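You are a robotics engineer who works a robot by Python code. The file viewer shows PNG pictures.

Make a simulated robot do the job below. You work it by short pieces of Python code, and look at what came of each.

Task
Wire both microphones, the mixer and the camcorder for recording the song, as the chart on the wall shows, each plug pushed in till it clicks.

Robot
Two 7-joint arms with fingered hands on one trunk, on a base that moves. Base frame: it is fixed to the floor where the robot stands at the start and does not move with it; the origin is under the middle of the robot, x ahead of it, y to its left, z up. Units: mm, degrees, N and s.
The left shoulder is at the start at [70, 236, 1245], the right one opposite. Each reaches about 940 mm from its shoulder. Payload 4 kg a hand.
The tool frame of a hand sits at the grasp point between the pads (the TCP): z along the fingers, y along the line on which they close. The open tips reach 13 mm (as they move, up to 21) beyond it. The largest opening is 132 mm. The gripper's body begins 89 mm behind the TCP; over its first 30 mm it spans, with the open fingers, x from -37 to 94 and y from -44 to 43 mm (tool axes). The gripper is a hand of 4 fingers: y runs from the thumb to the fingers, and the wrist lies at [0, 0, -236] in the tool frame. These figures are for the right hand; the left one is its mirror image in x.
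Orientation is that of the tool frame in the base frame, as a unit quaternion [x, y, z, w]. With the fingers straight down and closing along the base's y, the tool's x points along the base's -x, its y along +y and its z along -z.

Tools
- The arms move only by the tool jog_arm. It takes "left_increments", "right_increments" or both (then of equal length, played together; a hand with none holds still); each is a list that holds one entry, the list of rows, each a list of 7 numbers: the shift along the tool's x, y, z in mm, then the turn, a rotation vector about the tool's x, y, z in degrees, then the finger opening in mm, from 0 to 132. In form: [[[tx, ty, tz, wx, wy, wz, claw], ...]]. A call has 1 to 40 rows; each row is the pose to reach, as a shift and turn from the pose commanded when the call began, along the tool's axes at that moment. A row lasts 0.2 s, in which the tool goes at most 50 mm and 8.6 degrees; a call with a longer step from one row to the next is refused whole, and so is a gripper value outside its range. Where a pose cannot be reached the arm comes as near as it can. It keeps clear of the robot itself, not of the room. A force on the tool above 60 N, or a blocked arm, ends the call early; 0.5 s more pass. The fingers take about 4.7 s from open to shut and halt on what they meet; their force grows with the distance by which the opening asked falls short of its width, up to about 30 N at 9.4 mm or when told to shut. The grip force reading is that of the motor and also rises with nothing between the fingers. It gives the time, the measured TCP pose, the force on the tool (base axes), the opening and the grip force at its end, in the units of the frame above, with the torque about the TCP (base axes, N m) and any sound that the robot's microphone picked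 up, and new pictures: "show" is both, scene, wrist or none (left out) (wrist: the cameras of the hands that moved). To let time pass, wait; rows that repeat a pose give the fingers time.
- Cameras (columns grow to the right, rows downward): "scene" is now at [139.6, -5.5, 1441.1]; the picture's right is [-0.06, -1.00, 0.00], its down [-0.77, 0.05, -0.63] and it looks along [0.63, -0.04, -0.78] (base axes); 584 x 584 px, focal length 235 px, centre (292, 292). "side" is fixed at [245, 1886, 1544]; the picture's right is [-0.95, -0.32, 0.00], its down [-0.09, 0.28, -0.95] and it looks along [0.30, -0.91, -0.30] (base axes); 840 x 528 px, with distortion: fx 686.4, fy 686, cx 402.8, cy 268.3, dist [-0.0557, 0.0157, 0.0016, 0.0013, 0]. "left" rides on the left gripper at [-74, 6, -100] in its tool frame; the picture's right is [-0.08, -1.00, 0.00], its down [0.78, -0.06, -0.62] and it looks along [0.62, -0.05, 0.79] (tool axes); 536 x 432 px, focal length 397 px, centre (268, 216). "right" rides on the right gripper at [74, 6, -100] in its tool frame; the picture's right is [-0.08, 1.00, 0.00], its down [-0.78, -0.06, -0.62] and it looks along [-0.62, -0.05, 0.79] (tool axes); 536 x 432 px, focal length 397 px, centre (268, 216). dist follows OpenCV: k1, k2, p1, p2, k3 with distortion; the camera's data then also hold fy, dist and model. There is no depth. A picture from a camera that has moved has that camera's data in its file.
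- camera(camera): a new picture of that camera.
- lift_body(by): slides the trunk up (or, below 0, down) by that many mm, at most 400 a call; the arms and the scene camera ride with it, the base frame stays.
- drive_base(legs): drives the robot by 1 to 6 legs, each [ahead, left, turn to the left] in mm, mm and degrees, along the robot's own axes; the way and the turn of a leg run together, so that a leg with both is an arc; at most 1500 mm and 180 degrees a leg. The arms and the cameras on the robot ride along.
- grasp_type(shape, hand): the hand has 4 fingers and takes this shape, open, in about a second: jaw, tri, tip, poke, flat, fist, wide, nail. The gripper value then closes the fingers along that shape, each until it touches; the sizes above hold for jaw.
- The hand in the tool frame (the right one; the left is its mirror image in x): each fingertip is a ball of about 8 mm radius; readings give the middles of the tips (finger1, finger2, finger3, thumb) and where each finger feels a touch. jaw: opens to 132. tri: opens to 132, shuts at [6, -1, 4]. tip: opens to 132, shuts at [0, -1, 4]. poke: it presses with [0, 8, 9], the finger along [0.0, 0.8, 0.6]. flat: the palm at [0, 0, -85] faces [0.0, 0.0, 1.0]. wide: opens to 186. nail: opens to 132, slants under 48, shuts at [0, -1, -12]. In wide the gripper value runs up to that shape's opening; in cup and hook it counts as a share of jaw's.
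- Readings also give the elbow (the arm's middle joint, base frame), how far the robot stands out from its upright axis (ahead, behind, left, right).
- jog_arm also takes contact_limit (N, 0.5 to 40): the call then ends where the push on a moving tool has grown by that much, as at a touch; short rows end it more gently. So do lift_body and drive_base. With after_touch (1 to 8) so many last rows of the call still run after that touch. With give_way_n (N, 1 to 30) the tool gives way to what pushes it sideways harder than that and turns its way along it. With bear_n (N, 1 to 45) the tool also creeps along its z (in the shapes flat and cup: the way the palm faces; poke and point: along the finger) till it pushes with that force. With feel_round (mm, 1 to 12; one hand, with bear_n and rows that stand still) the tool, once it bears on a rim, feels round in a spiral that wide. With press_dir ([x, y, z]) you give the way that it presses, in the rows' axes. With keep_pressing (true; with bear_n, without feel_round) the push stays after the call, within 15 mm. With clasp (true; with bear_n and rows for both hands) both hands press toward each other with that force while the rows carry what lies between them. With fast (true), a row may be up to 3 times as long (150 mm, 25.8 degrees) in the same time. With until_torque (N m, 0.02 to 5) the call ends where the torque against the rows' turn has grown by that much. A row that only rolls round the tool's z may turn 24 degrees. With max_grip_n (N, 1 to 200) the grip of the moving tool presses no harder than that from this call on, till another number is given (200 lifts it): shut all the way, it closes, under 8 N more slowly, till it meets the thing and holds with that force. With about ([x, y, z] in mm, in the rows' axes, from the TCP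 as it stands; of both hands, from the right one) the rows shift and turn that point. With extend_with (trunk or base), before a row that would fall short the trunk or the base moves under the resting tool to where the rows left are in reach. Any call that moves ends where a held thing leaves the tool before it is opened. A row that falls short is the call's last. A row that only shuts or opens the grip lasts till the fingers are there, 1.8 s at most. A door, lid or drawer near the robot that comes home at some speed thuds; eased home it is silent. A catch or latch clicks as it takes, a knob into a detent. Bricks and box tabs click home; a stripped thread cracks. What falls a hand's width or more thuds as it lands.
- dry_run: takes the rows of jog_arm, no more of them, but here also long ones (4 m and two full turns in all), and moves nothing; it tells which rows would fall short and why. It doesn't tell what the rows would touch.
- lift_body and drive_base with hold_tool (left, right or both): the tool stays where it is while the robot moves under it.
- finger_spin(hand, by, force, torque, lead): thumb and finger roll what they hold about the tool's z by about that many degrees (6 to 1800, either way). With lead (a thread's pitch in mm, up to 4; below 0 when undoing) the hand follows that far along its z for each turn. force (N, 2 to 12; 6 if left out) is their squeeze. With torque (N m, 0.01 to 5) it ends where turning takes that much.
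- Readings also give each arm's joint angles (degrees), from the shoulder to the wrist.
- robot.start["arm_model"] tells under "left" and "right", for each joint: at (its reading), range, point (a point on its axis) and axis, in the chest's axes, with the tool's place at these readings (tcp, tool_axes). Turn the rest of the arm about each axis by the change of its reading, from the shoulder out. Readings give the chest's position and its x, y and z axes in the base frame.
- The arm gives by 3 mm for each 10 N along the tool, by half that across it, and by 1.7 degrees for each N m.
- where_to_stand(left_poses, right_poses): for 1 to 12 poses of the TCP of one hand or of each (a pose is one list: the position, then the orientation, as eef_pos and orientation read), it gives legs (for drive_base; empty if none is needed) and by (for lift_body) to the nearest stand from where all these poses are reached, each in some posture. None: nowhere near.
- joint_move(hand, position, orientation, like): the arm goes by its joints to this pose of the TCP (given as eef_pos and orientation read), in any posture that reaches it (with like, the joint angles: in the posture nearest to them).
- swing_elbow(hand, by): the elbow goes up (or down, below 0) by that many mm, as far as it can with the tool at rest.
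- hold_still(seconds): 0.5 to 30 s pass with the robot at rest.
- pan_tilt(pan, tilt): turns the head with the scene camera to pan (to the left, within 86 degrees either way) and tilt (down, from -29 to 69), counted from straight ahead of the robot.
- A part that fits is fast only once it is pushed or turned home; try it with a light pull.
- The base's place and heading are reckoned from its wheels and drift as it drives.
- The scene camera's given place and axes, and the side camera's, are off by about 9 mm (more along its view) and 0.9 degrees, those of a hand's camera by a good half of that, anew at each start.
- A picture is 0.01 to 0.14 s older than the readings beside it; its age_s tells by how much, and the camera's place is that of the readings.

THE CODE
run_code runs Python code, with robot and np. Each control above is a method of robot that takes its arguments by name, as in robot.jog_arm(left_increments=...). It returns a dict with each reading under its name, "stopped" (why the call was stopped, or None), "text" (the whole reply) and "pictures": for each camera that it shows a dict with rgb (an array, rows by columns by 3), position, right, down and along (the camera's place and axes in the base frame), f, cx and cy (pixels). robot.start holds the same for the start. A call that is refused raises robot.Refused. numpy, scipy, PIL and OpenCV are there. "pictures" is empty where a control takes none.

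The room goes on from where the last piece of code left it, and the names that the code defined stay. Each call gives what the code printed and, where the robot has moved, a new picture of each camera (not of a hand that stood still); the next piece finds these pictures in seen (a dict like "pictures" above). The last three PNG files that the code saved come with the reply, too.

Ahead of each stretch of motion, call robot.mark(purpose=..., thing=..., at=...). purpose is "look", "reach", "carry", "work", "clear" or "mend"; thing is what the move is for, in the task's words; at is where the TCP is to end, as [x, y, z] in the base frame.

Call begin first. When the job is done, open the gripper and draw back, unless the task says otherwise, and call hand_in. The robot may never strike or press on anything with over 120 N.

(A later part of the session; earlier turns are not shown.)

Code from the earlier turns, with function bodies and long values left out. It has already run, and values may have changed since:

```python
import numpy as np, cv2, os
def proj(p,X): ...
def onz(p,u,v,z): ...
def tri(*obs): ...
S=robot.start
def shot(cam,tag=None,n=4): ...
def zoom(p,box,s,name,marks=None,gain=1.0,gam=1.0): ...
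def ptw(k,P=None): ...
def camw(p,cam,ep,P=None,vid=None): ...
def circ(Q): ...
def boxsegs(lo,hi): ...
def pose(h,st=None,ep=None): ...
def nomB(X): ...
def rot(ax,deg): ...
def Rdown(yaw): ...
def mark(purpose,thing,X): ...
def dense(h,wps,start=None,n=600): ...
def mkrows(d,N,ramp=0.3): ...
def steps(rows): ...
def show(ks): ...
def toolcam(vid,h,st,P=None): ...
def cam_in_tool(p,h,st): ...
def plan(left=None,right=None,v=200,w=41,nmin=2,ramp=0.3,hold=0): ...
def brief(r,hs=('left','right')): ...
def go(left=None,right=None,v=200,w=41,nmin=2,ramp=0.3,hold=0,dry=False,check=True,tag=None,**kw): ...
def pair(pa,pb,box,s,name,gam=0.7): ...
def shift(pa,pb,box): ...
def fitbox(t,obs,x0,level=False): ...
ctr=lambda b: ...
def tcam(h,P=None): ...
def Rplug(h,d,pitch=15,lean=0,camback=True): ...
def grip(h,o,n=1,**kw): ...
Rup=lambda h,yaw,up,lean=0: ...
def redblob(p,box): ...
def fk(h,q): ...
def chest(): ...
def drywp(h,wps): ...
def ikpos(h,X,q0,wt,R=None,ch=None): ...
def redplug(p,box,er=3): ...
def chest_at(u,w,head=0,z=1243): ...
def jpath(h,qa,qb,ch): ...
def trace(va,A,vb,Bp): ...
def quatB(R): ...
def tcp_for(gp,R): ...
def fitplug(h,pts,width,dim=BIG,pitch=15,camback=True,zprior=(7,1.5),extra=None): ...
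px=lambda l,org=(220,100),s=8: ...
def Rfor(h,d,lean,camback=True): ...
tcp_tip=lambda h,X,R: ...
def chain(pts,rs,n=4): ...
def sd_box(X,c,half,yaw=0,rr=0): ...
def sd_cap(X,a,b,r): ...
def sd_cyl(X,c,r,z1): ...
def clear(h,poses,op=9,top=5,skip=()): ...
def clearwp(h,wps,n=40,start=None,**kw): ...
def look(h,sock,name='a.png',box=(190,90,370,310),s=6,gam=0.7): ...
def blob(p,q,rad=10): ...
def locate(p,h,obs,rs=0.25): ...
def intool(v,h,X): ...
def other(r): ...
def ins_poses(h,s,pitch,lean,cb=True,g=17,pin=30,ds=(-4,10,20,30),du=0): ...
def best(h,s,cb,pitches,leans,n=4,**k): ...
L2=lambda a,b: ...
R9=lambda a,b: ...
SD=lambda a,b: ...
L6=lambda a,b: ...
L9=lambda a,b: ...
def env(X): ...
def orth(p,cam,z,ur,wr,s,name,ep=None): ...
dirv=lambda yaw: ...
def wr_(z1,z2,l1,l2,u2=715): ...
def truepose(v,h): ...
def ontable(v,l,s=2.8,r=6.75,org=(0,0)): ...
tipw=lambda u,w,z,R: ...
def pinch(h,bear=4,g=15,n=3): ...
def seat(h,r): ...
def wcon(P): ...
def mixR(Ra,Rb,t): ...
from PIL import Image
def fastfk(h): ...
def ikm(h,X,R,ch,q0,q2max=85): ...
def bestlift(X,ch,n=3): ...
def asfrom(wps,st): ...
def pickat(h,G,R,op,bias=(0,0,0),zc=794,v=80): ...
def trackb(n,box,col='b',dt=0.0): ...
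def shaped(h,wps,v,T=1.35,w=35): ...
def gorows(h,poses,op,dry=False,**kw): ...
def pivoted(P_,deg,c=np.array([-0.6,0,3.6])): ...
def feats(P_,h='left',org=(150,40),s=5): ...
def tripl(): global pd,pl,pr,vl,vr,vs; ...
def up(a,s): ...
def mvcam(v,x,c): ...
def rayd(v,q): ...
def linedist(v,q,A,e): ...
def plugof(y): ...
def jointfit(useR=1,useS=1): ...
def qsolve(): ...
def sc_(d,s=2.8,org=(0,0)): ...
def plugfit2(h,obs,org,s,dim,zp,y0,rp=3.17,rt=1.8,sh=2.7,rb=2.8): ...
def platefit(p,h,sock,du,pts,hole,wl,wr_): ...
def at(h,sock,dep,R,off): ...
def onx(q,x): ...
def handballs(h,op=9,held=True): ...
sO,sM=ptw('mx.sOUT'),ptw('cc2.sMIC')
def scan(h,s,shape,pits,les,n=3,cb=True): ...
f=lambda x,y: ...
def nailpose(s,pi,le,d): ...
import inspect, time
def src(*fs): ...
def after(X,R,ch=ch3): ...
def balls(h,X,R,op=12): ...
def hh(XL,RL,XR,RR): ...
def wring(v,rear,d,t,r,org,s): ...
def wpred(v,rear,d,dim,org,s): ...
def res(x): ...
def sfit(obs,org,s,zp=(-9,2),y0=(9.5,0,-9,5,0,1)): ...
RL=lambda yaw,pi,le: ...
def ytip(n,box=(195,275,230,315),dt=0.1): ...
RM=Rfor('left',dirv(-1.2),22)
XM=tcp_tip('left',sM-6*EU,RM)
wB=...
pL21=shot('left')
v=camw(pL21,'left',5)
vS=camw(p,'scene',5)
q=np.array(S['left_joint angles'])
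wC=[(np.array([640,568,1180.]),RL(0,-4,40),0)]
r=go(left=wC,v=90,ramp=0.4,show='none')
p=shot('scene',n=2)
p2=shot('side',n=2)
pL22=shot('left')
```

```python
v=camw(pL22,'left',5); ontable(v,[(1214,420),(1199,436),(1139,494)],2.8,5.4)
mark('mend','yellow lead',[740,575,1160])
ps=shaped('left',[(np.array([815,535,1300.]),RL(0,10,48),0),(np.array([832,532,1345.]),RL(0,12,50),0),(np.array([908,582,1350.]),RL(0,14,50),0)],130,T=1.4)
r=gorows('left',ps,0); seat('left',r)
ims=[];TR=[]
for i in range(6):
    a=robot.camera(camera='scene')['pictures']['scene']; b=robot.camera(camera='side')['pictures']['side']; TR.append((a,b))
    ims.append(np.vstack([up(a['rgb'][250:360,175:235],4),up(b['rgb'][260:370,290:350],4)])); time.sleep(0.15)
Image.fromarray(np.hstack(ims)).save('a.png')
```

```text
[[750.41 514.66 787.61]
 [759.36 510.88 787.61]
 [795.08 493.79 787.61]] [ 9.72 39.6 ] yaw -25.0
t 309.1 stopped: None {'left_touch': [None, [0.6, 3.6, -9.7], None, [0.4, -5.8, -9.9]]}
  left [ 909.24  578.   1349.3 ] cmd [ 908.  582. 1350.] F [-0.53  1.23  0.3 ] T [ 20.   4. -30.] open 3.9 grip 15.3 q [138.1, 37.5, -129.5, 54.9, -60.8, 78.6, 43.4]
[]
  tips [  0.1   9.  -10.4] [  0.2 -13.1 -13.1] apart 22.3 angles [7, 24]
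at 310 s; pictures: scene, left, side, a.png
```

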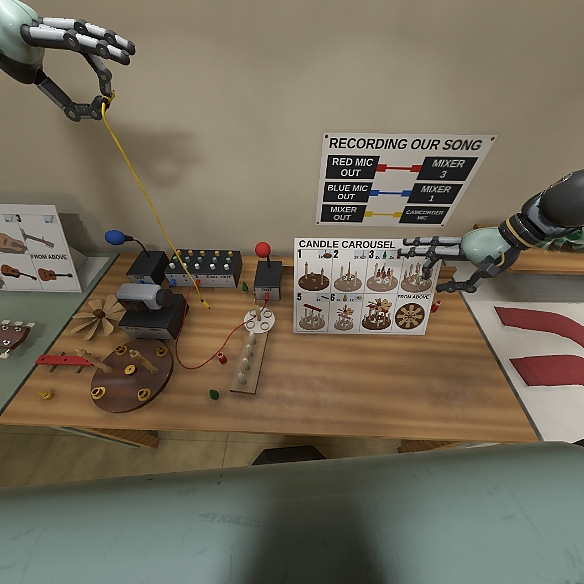

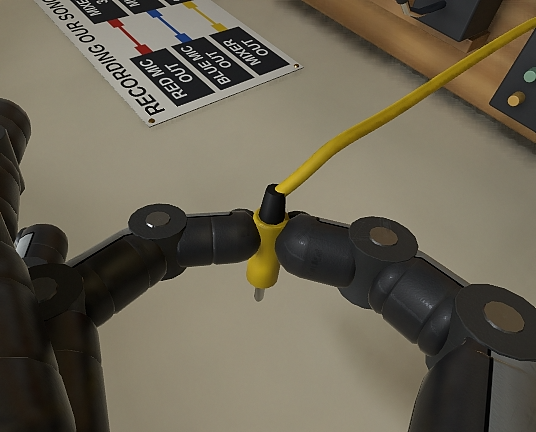

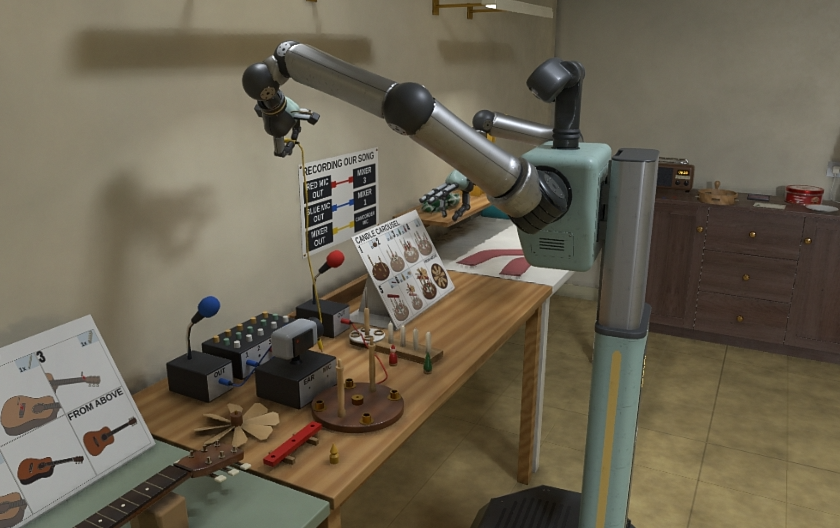

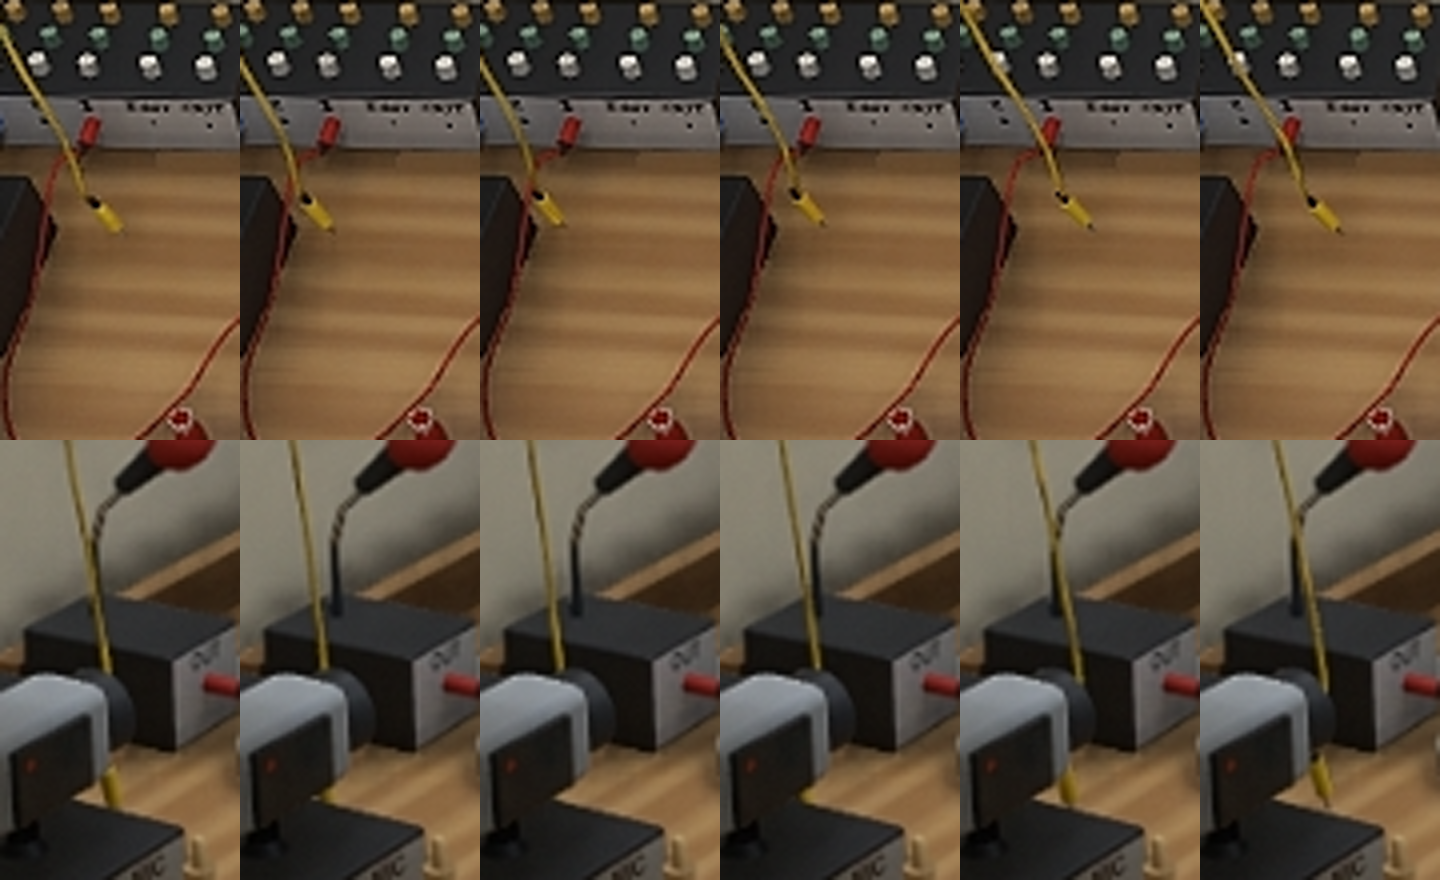

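```python
vS=camw(TR[5][0],'scene',5); v2=camw(TR[5][1],'side',0)
print(tri((vS,210,308.3),(v2,322.3,351.5)))
def ytip(n,box=(186,285,220,320),dt=0.1,z=845):
    out=[]
    for i in range(n):
        a=robot.camera(camera='scene')['pictures']['scene']['rgb'][box[1]:box[3],box[0]:box[2]].astype(float)
        m=cv2.GaussianBlur(np.clip(a[...,1]-a[...,2]-55,0,None),(0,0),1.5); y,x=np.unravel_index(m.argmax(),m.shape); out.append(onz(vS,x+box[0]+.5,y+box[1]+.5,z)[:2]); time.sleep(dt)
    return np.array(out)
print(ytip(20).round().tolist())
```

```text
(array([871.33, 550.79, 811.4 ]), array([0.15, 0.15]))
[[865.0, 577.0], [865.0, 577.0], [865.0, 577.0], [865.0, 577.0], [865.0, 577.0], [865.0, 577.0], [865.0, 577.0], [865.0, 577.0], [865.0, 577.0], [865.0, 577.0], [865.0, 577.0], [865.0, 577.0], [865.0, 577.0], [865.0, 577.0], [865.0, 577.0], [865.0, 577.0], [865.0, 577.0], [865.0, 577.0], [865.0, 577.0], [865.0, 577.0]]
at 312 s; pictures: none, as the robot has not moved
```

```python
wD=[(np.array([904,582,1321.]),RL(0,14,49),0),(np.array([865,582,1296.]),RL(0,13,47),0),(np.array([800,580,1234.]),RL(0,10,42),0),(np.array([680,577,1110.]),RL(0,0,32),0)]
print(drywp('left',wD+wB[4:]))
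r=go(left=wD,v=120,ramp=0.4,show='none'); other(r); seat('left',r)
p=shot('scene',n=2); zoom(p,(110,240,290,420),6,'a.png',gam=0.8)
p2=shot('side',n=2); zoom(p2,(240,200,480,440),4,'b.png',gam=0.8)
pL23=shot('left'); zoom(pL23,(0,0,536,432),2.8,'c.png',gam=0.7)
```

```text
['every row is in reach']
t 316.4 stopped: None {'left_touch': [None, [0.0, 3.8, -10.7], None, [0.2, -5.9, -9.9]]}
  left [ 679.84  575.62 1111.5 ] cmd [ 680.  577. 1110.] F [-0.51  0.01 -0.1 ] T [ 10.   2. -30.] open 3.9 grip 15.0 q [143.3, 73.8, -126.3, 117.6, -74.9, 44.1, 44.9]
[]
  tips [  0.1   9.  -10.4] [  0.2 -13.1 -13.1] apart 22.3 angles [-3, 24]
at 316 s; pictures: scene, left, side, a.png, b.png, c.png
```

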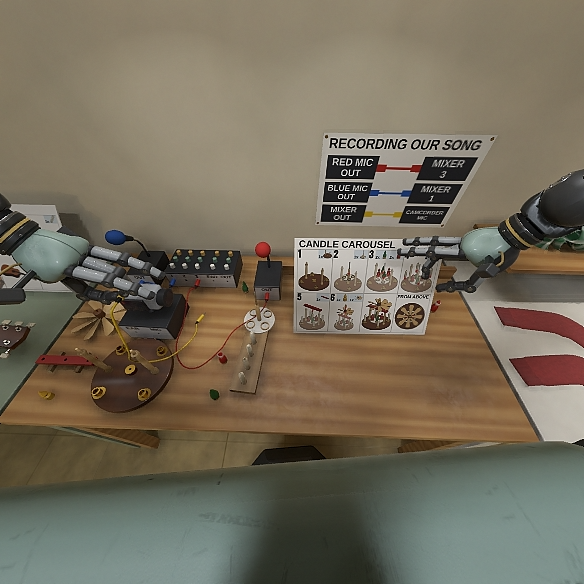

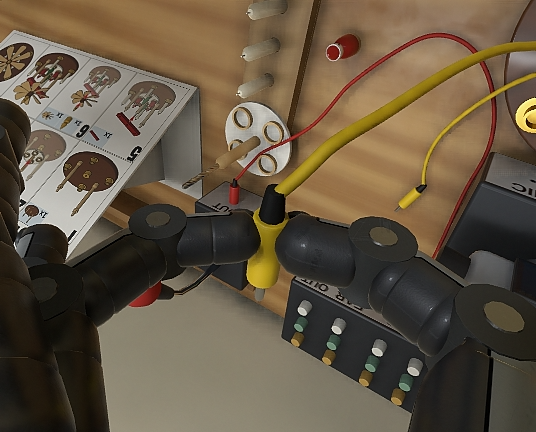

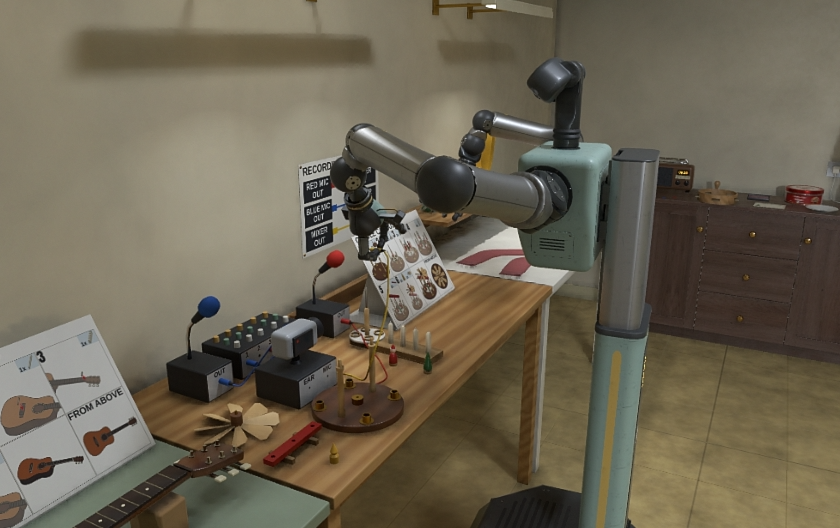

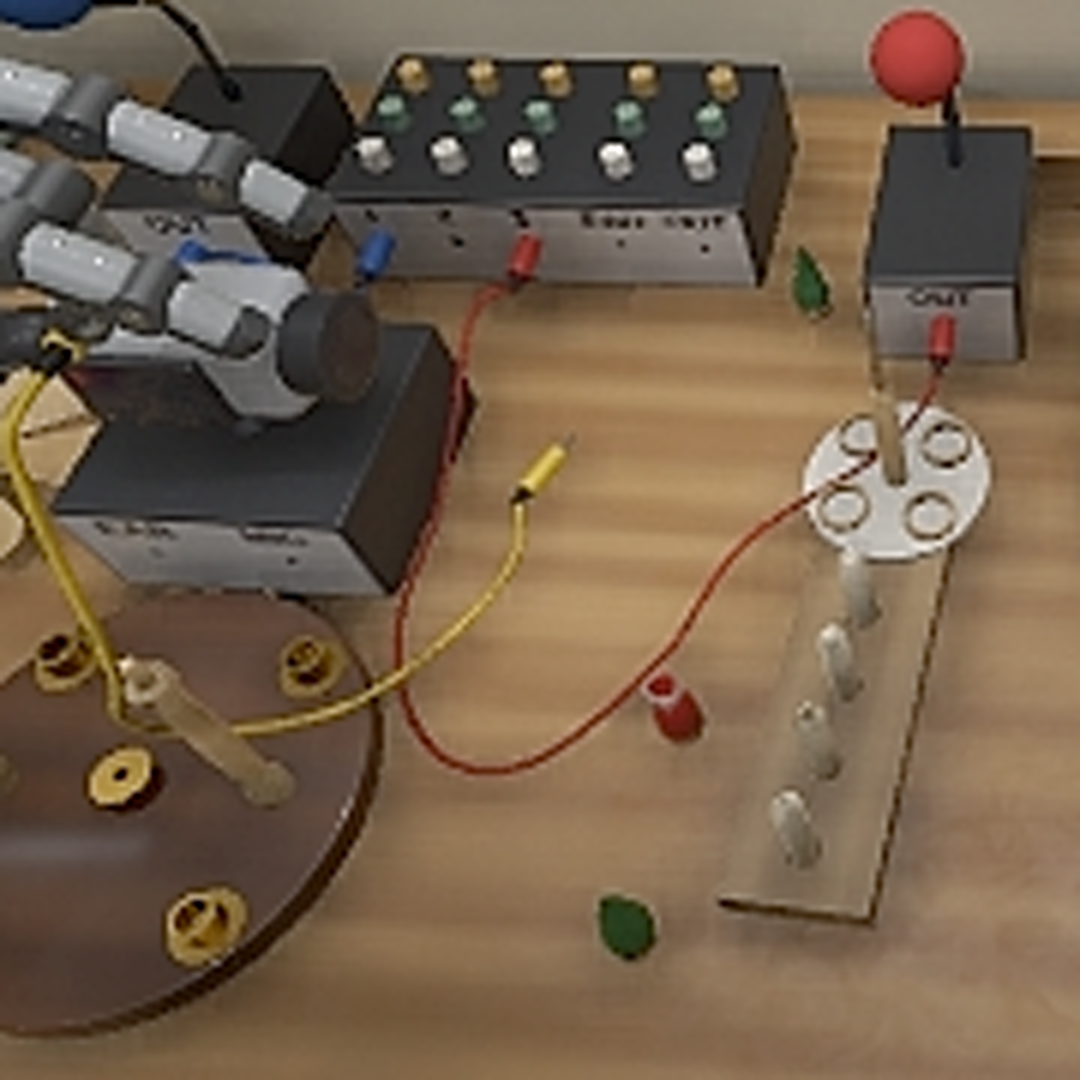

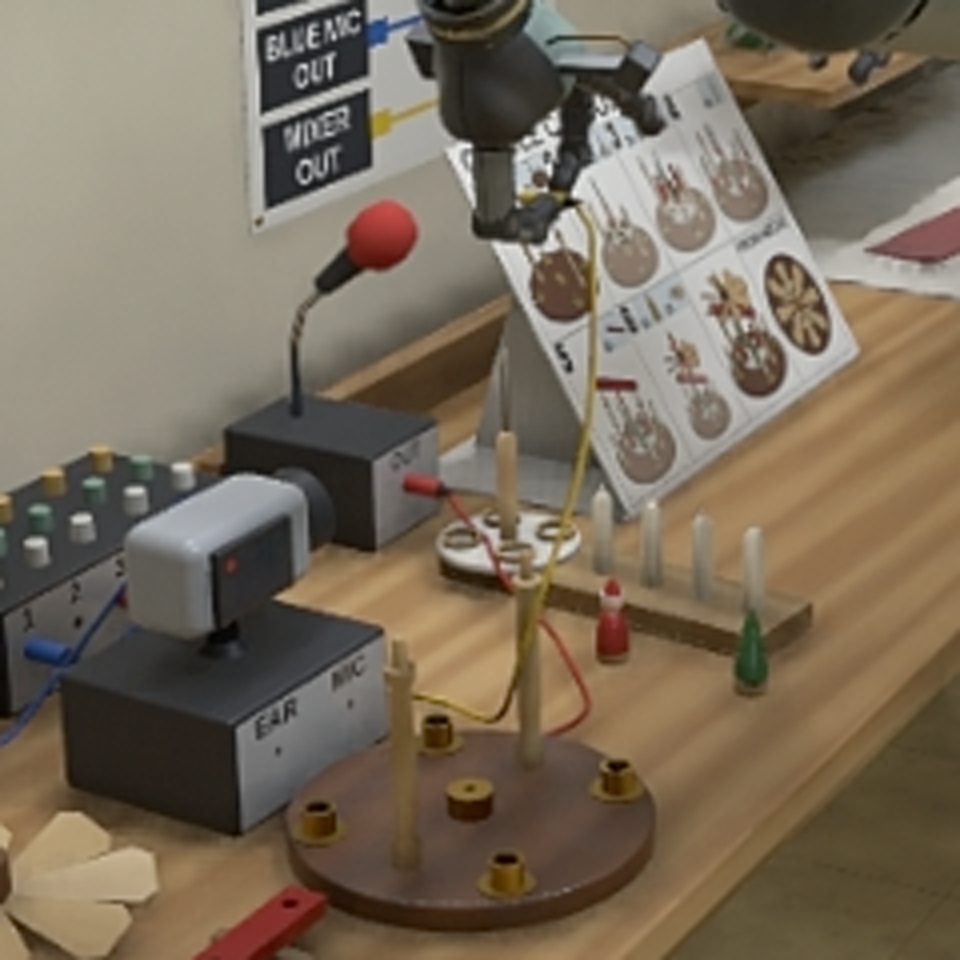

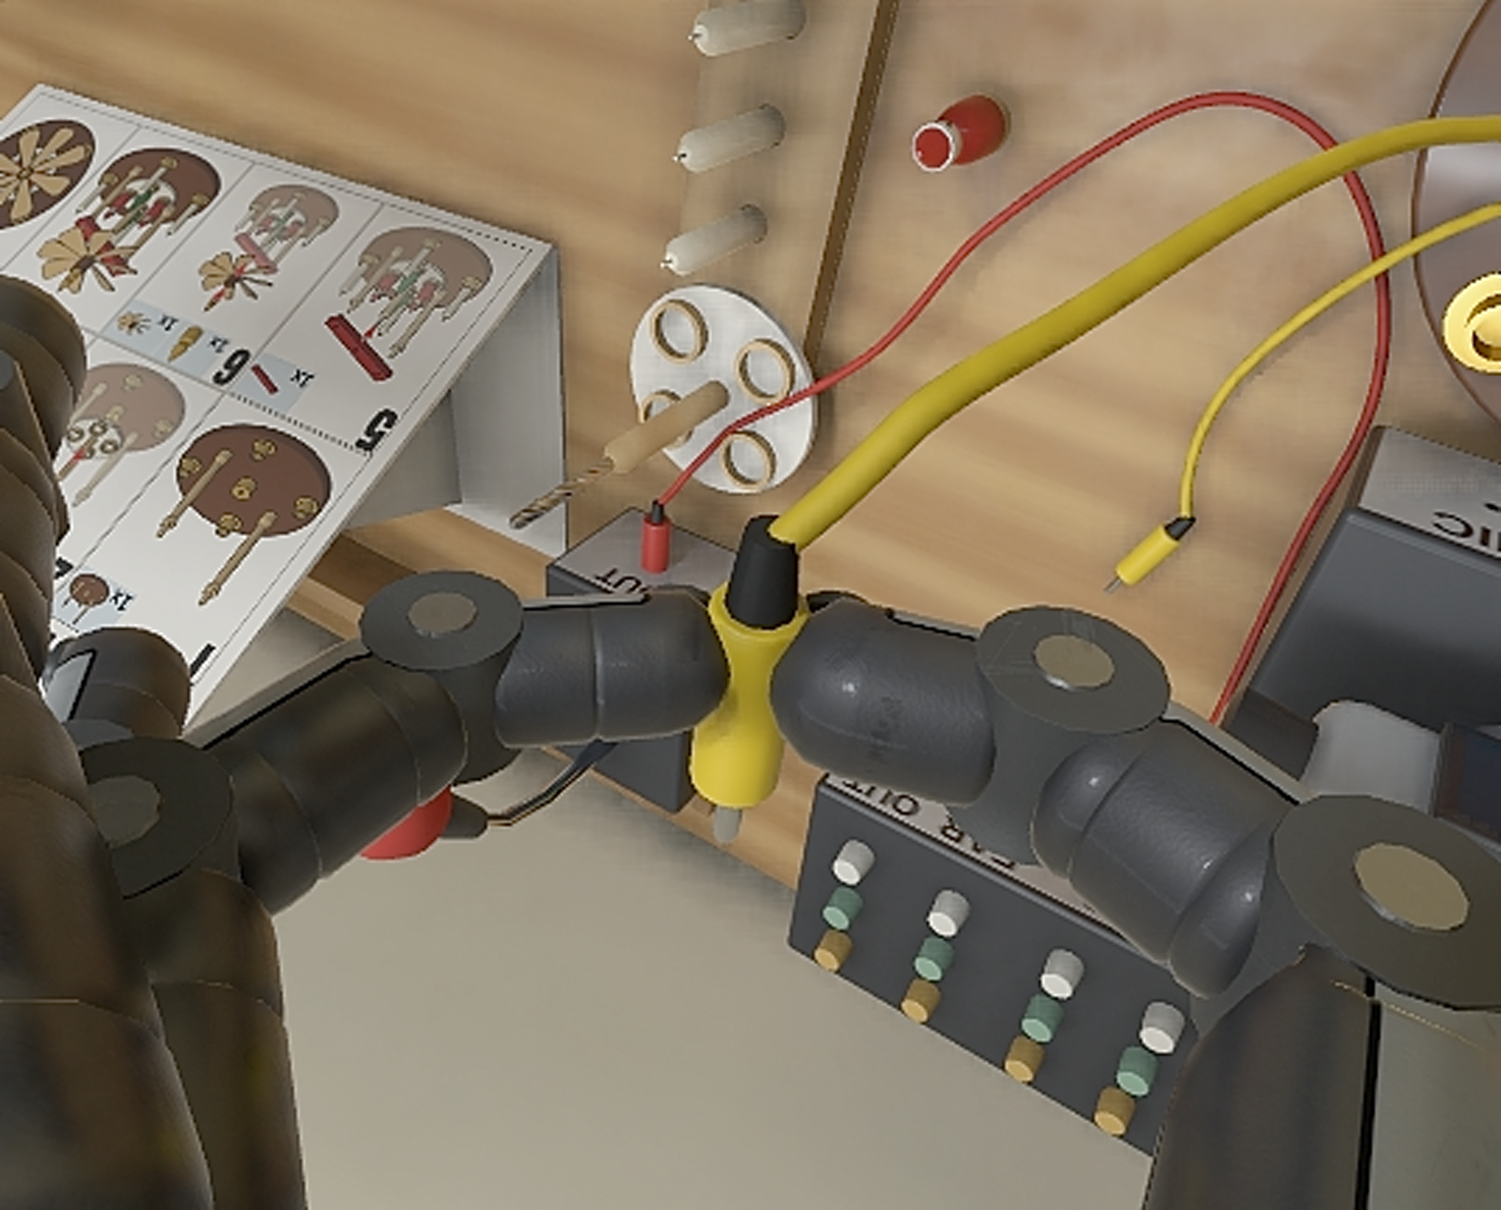

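```python
v=camw(pL23,'left',5); ontable(v,[(1191,522),(1172,534),(1105,592)],2.8,5.4)
vS=camw(p,'scene',5); v2=camw(p2,'side',0)
def cord3(vS,a,v2,b):
    b=np.array(b); B=np.concatenate([np.linspace(b[i],b[i+1],20) for i in range(len(b)-1)]); out=[]
    for q in a:
        L=[tri((vS,*q),(v2,*x)) for x in B]; i=np.argmin([l[1][0] for l in L]); out.append(np.r_[L[i][0],L[i][1][0]])
    return np.array(out)
A_=px([(520,540),(480,610),(400,680),(300,722),(220,735),(150,730),(120,712),(90,630),(40,520),(12,440)],(110,240),6)
B_=px([(415,697),(450,708),(480,719),(497,716),(512,690),(535,620),(565,530),(583,440),(595,330),(592,240),(580,205)],(240,200),4)
print(cord3(vS,A_,v2,B_).round())
```

```text
[[828.04 594.02 787.61]
 [835.96 589.01 787.61]
 [873.23 572.17 787.61]] [ 9.37 40.9 ] yaw -25.8
[[ 706.  503.  956.    0.]
 [ 761.  593.  785.    0.]
 [ 716.  615.  796.    0.]
 [ 685.  644.  817.    1.]
 [ 671.  669.  831.    0.]
 [ 651.  665.  883.    0.]
 [ 643.  654.  921.    0.]
 [ 639.  620. 1001.    0.]
 [ 643.  601. 1068.    0.]
 [ 650.  592. 1103.    0.]]
at 316 s; pictures: none, as the robot has not moved
```

```python
p=shot('scene',n=6); p2=shot('side',n=6)
zoom(p,(110,325,190,385),14,'a.png',gam=0.8); zoom(p2,(335,310,415,400),12,'b.png',gam=0.8)
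```

```text
at 316 s; pictures: a.png, b.png
```

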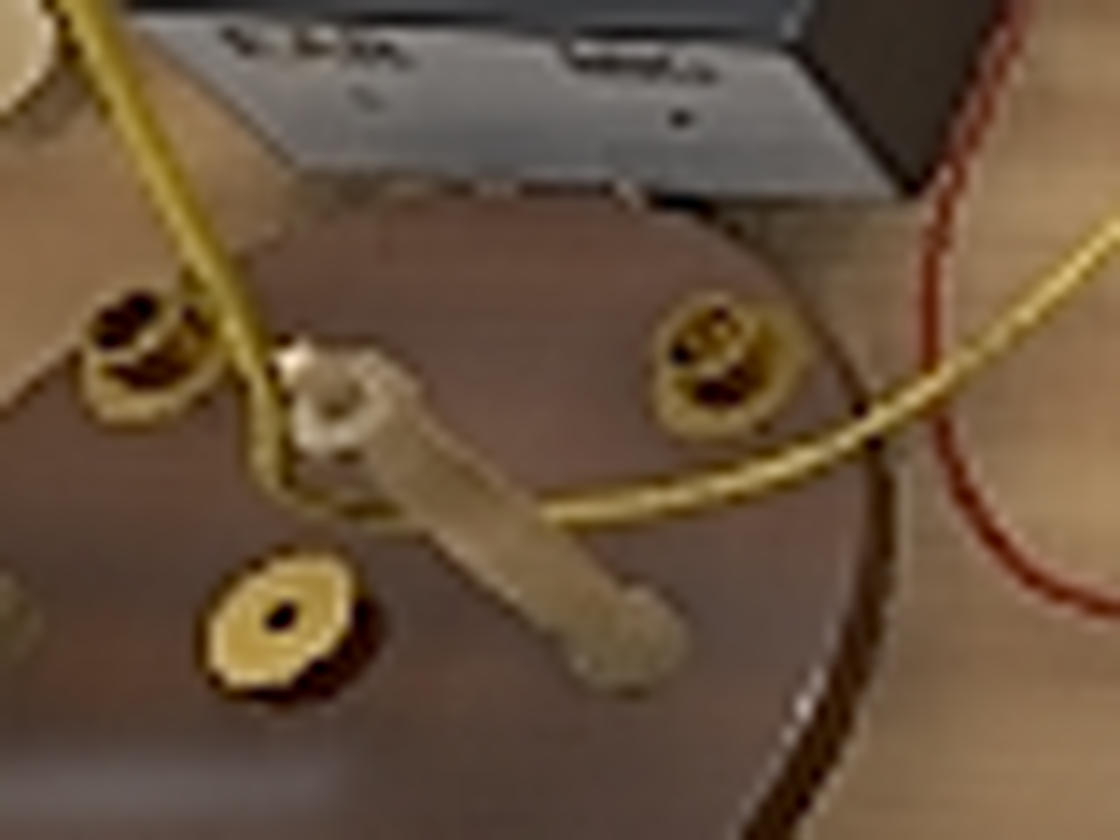

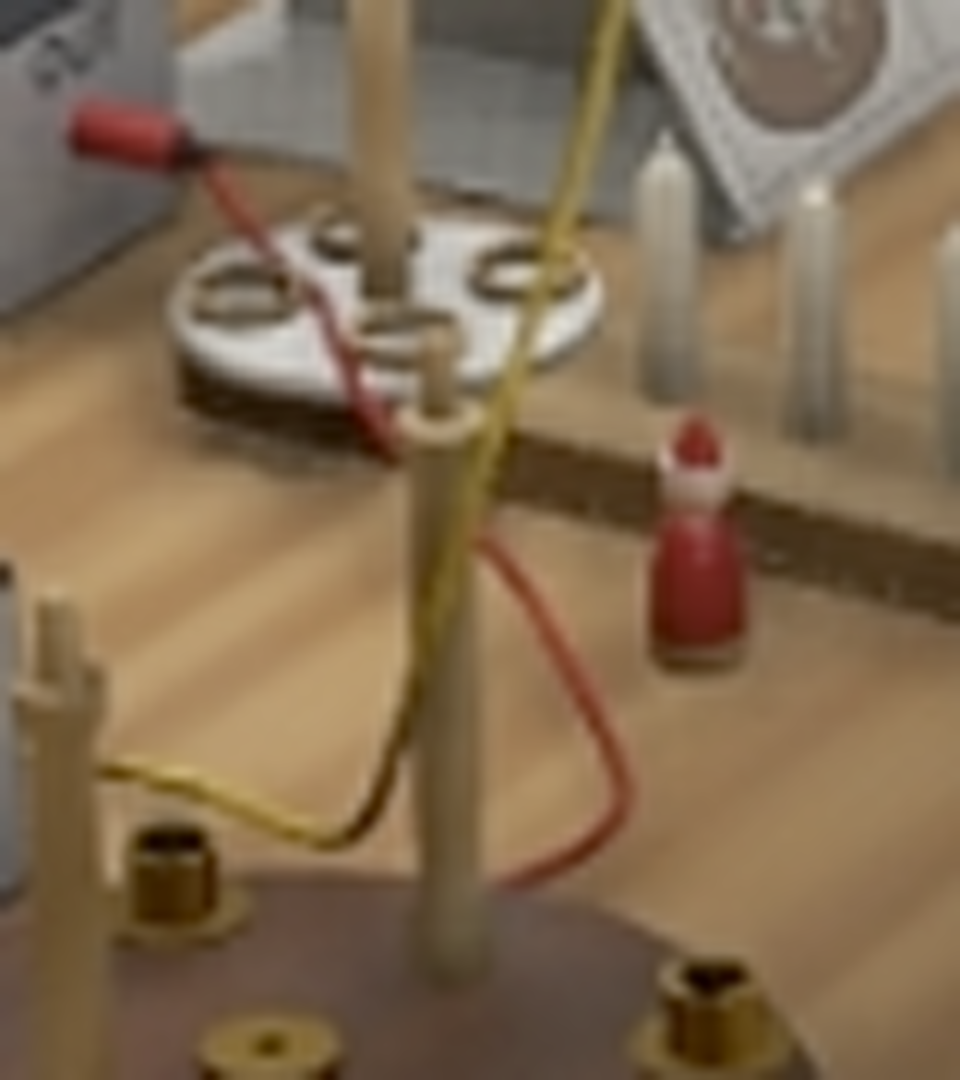

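```python
mark('carry','yellow lead',XM)
wE=[(np.array([668,660,1085.]),RL(0,-2,26),0),(np.array([655,690,1010.]),RL(0,-2,18),0)]
wF=[(np.array([705,688,960.]),RL(0,2,20),0),(np.array([729,678,895.]),RM,0),(XM+[-1,0,14],RM,0)]
print(clearwp('left',wE+wF,n=150,op=8,top=6)); print(drywp('left',wE+wF))
r=go(left=wE,v=110,ramp=0.4,show='none'); other(r); seat('left',r)
def views():
    global p,p2,pL
    p=shot('scene',n=3); zoom(p,(70,260,270,420),7,'a.png',gam=0.8)
    p2=shot('side',n=3); zoom(p2,(270,270,450,440),6,'b.png',gam=0.8)
    pL=shot('left'); zoom(pL,(0,0,536,432),2.8,'c.png',gam=0.7)
views()
```

```text
[(6.5, 'cc', 'held', 149), (15.4, 'cups', 'held', 149), (23.1, 'carousel', 'thumb', 149), (25.1, 'cambody', 'palm', 149), (25.1, 'post2', 'side+1', 142), (39.8, 'post1', 'palm', 149)]
['every row is in reach']
t 319.2 stopped: None {'left_touch': [None, [0.7, 4.2, -9.3], None, [0.1, -6.3, -10.8]]}
  left [ 655.26  689.09 1013.9 ] cmd [ 655.  690. 1010.] F [-0.25  0.26  0.4 ] T [  0.   0. -90.] open 3.9 grip 15.5 q [146.2, 77.9, -141.6, 112.9, -83.4, 27.6, 26.3]
[]
  tips [  0.1   9.  -10.4] [  0.2 -13.1 -13.1] apart 22.3 angles [13, 19]
at 319 s; pictures: scene, left, side, a.png, b.png, c.png
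```

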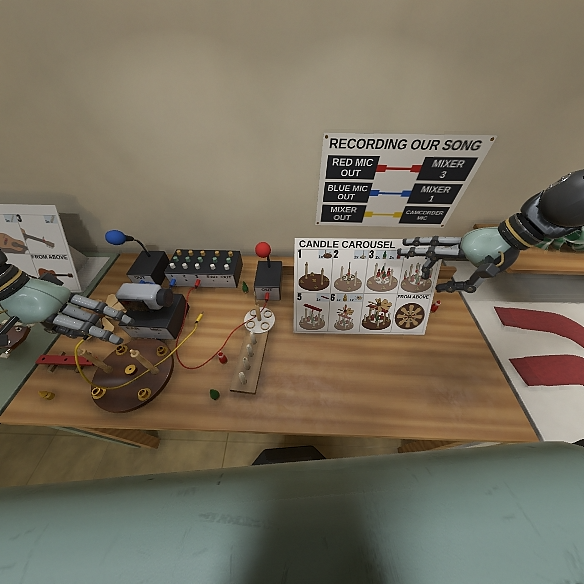

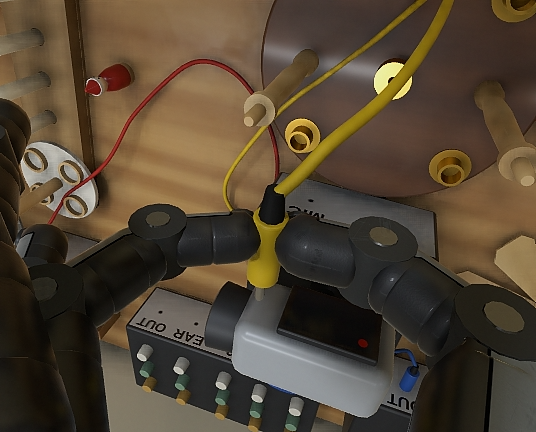

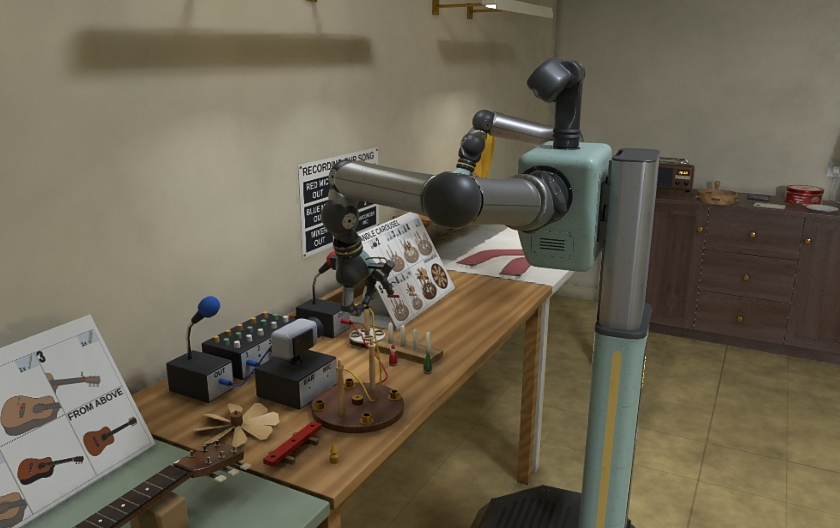

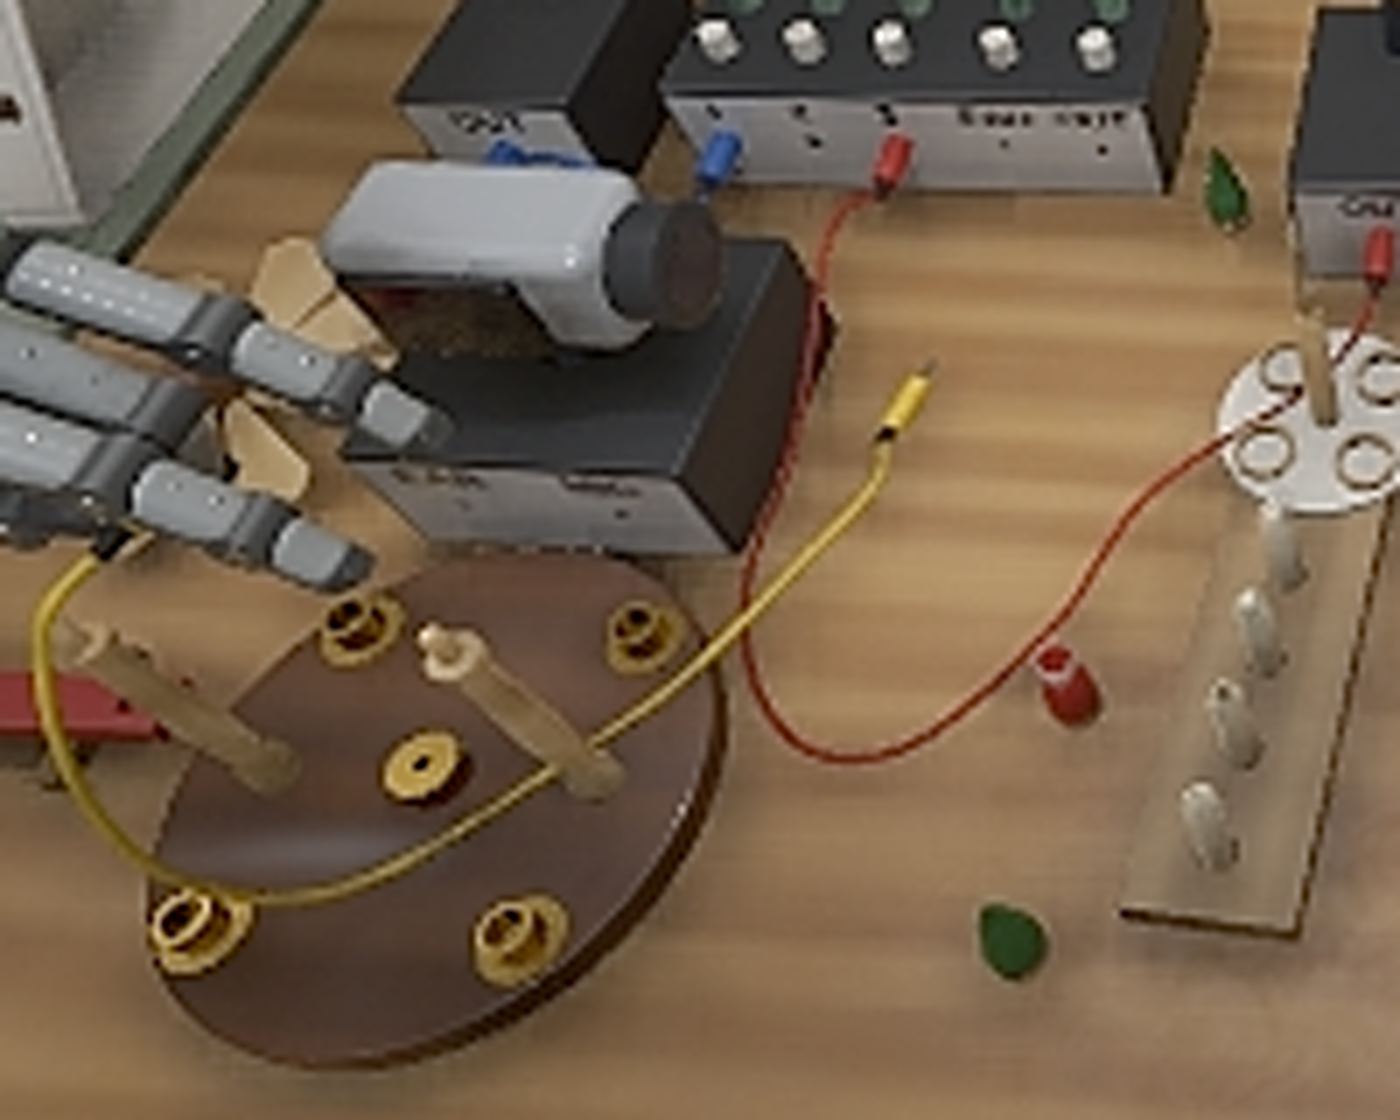

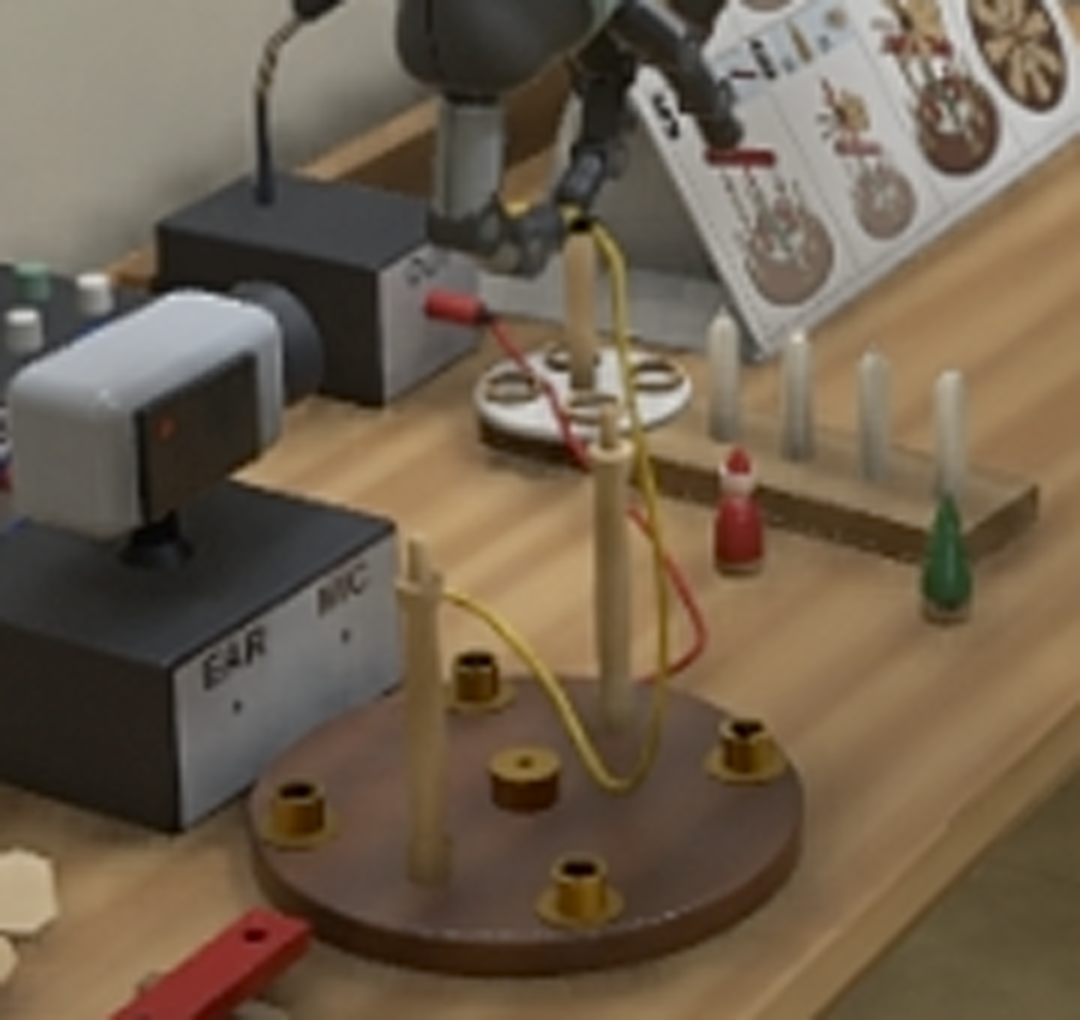

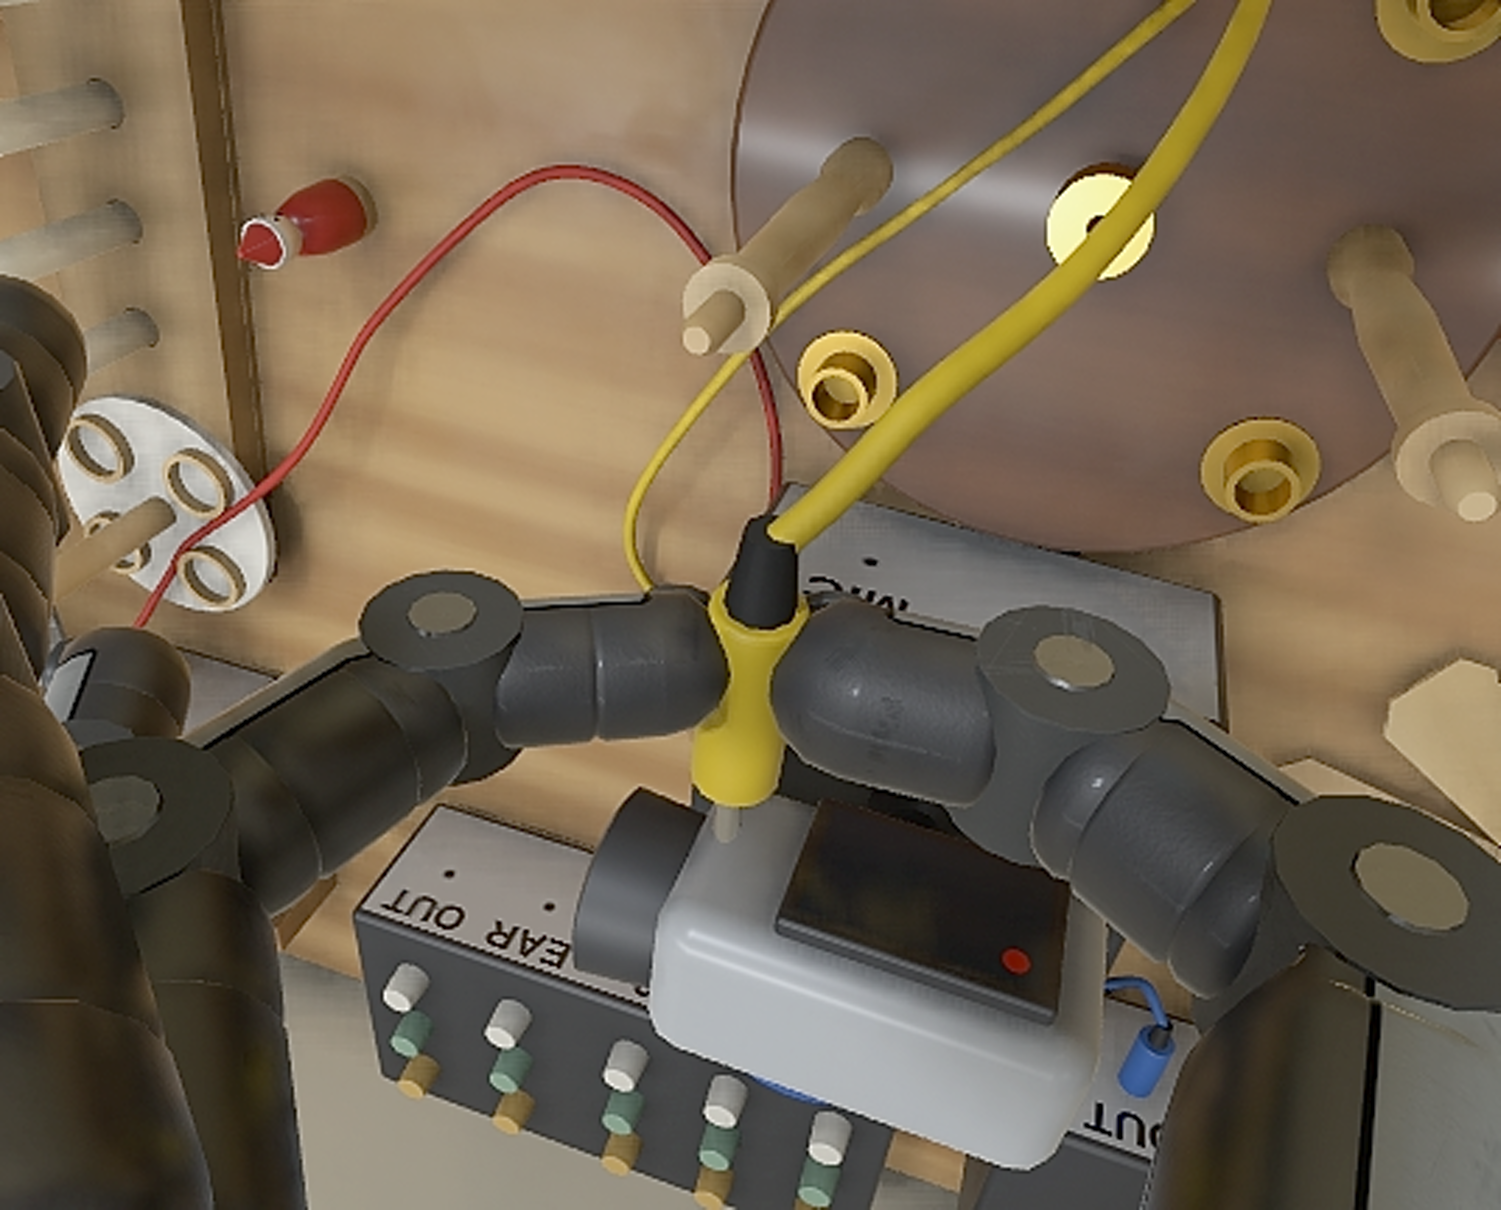

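```python
pL24=pL
wF=[(np.array([705,682,965.]),RL(0,2,20),0),(np.array([728,676,900.]),RM,0),(XM+[-3,0,16],RM,0)]
print(clearwp('left',wF,n=100,op=8,top=4))
r=go(left=wF,v=110,ramp=0.4,show='none'); other(r); seat('left',r)
views(); pL25=pL
```

```text
[(8.5, 'cc', 'held', 92), (17.1, 'cups', 'held', 99), (23.1, 'post2', 'side+1', 99), (25.1, 'carousel', 'thumb', 99)]
t 322.3 stopped: None {'left_touch': [None, [0.0, 4.2, -9.2], None, [-1.1, -6.3, -10.5]]}
  left [725.87 673.84 831.9 ] cmd [727.95 674.73 828.67] F [-0.26 -0.25  0.3 ] T [30.  5. 10.] open 3.9 grip 14.6 q [97.1, 70.8, -122.1, 97.8, -53.1, 17.8, 23.8]
[]
  tips [  0.1   9.  -10.4] [  0.2 -13.1 -13.1] apart 22.3 angles [14, 21]
at 322 s; pictures: scene, left, side, a.png, b.png, c.png
```

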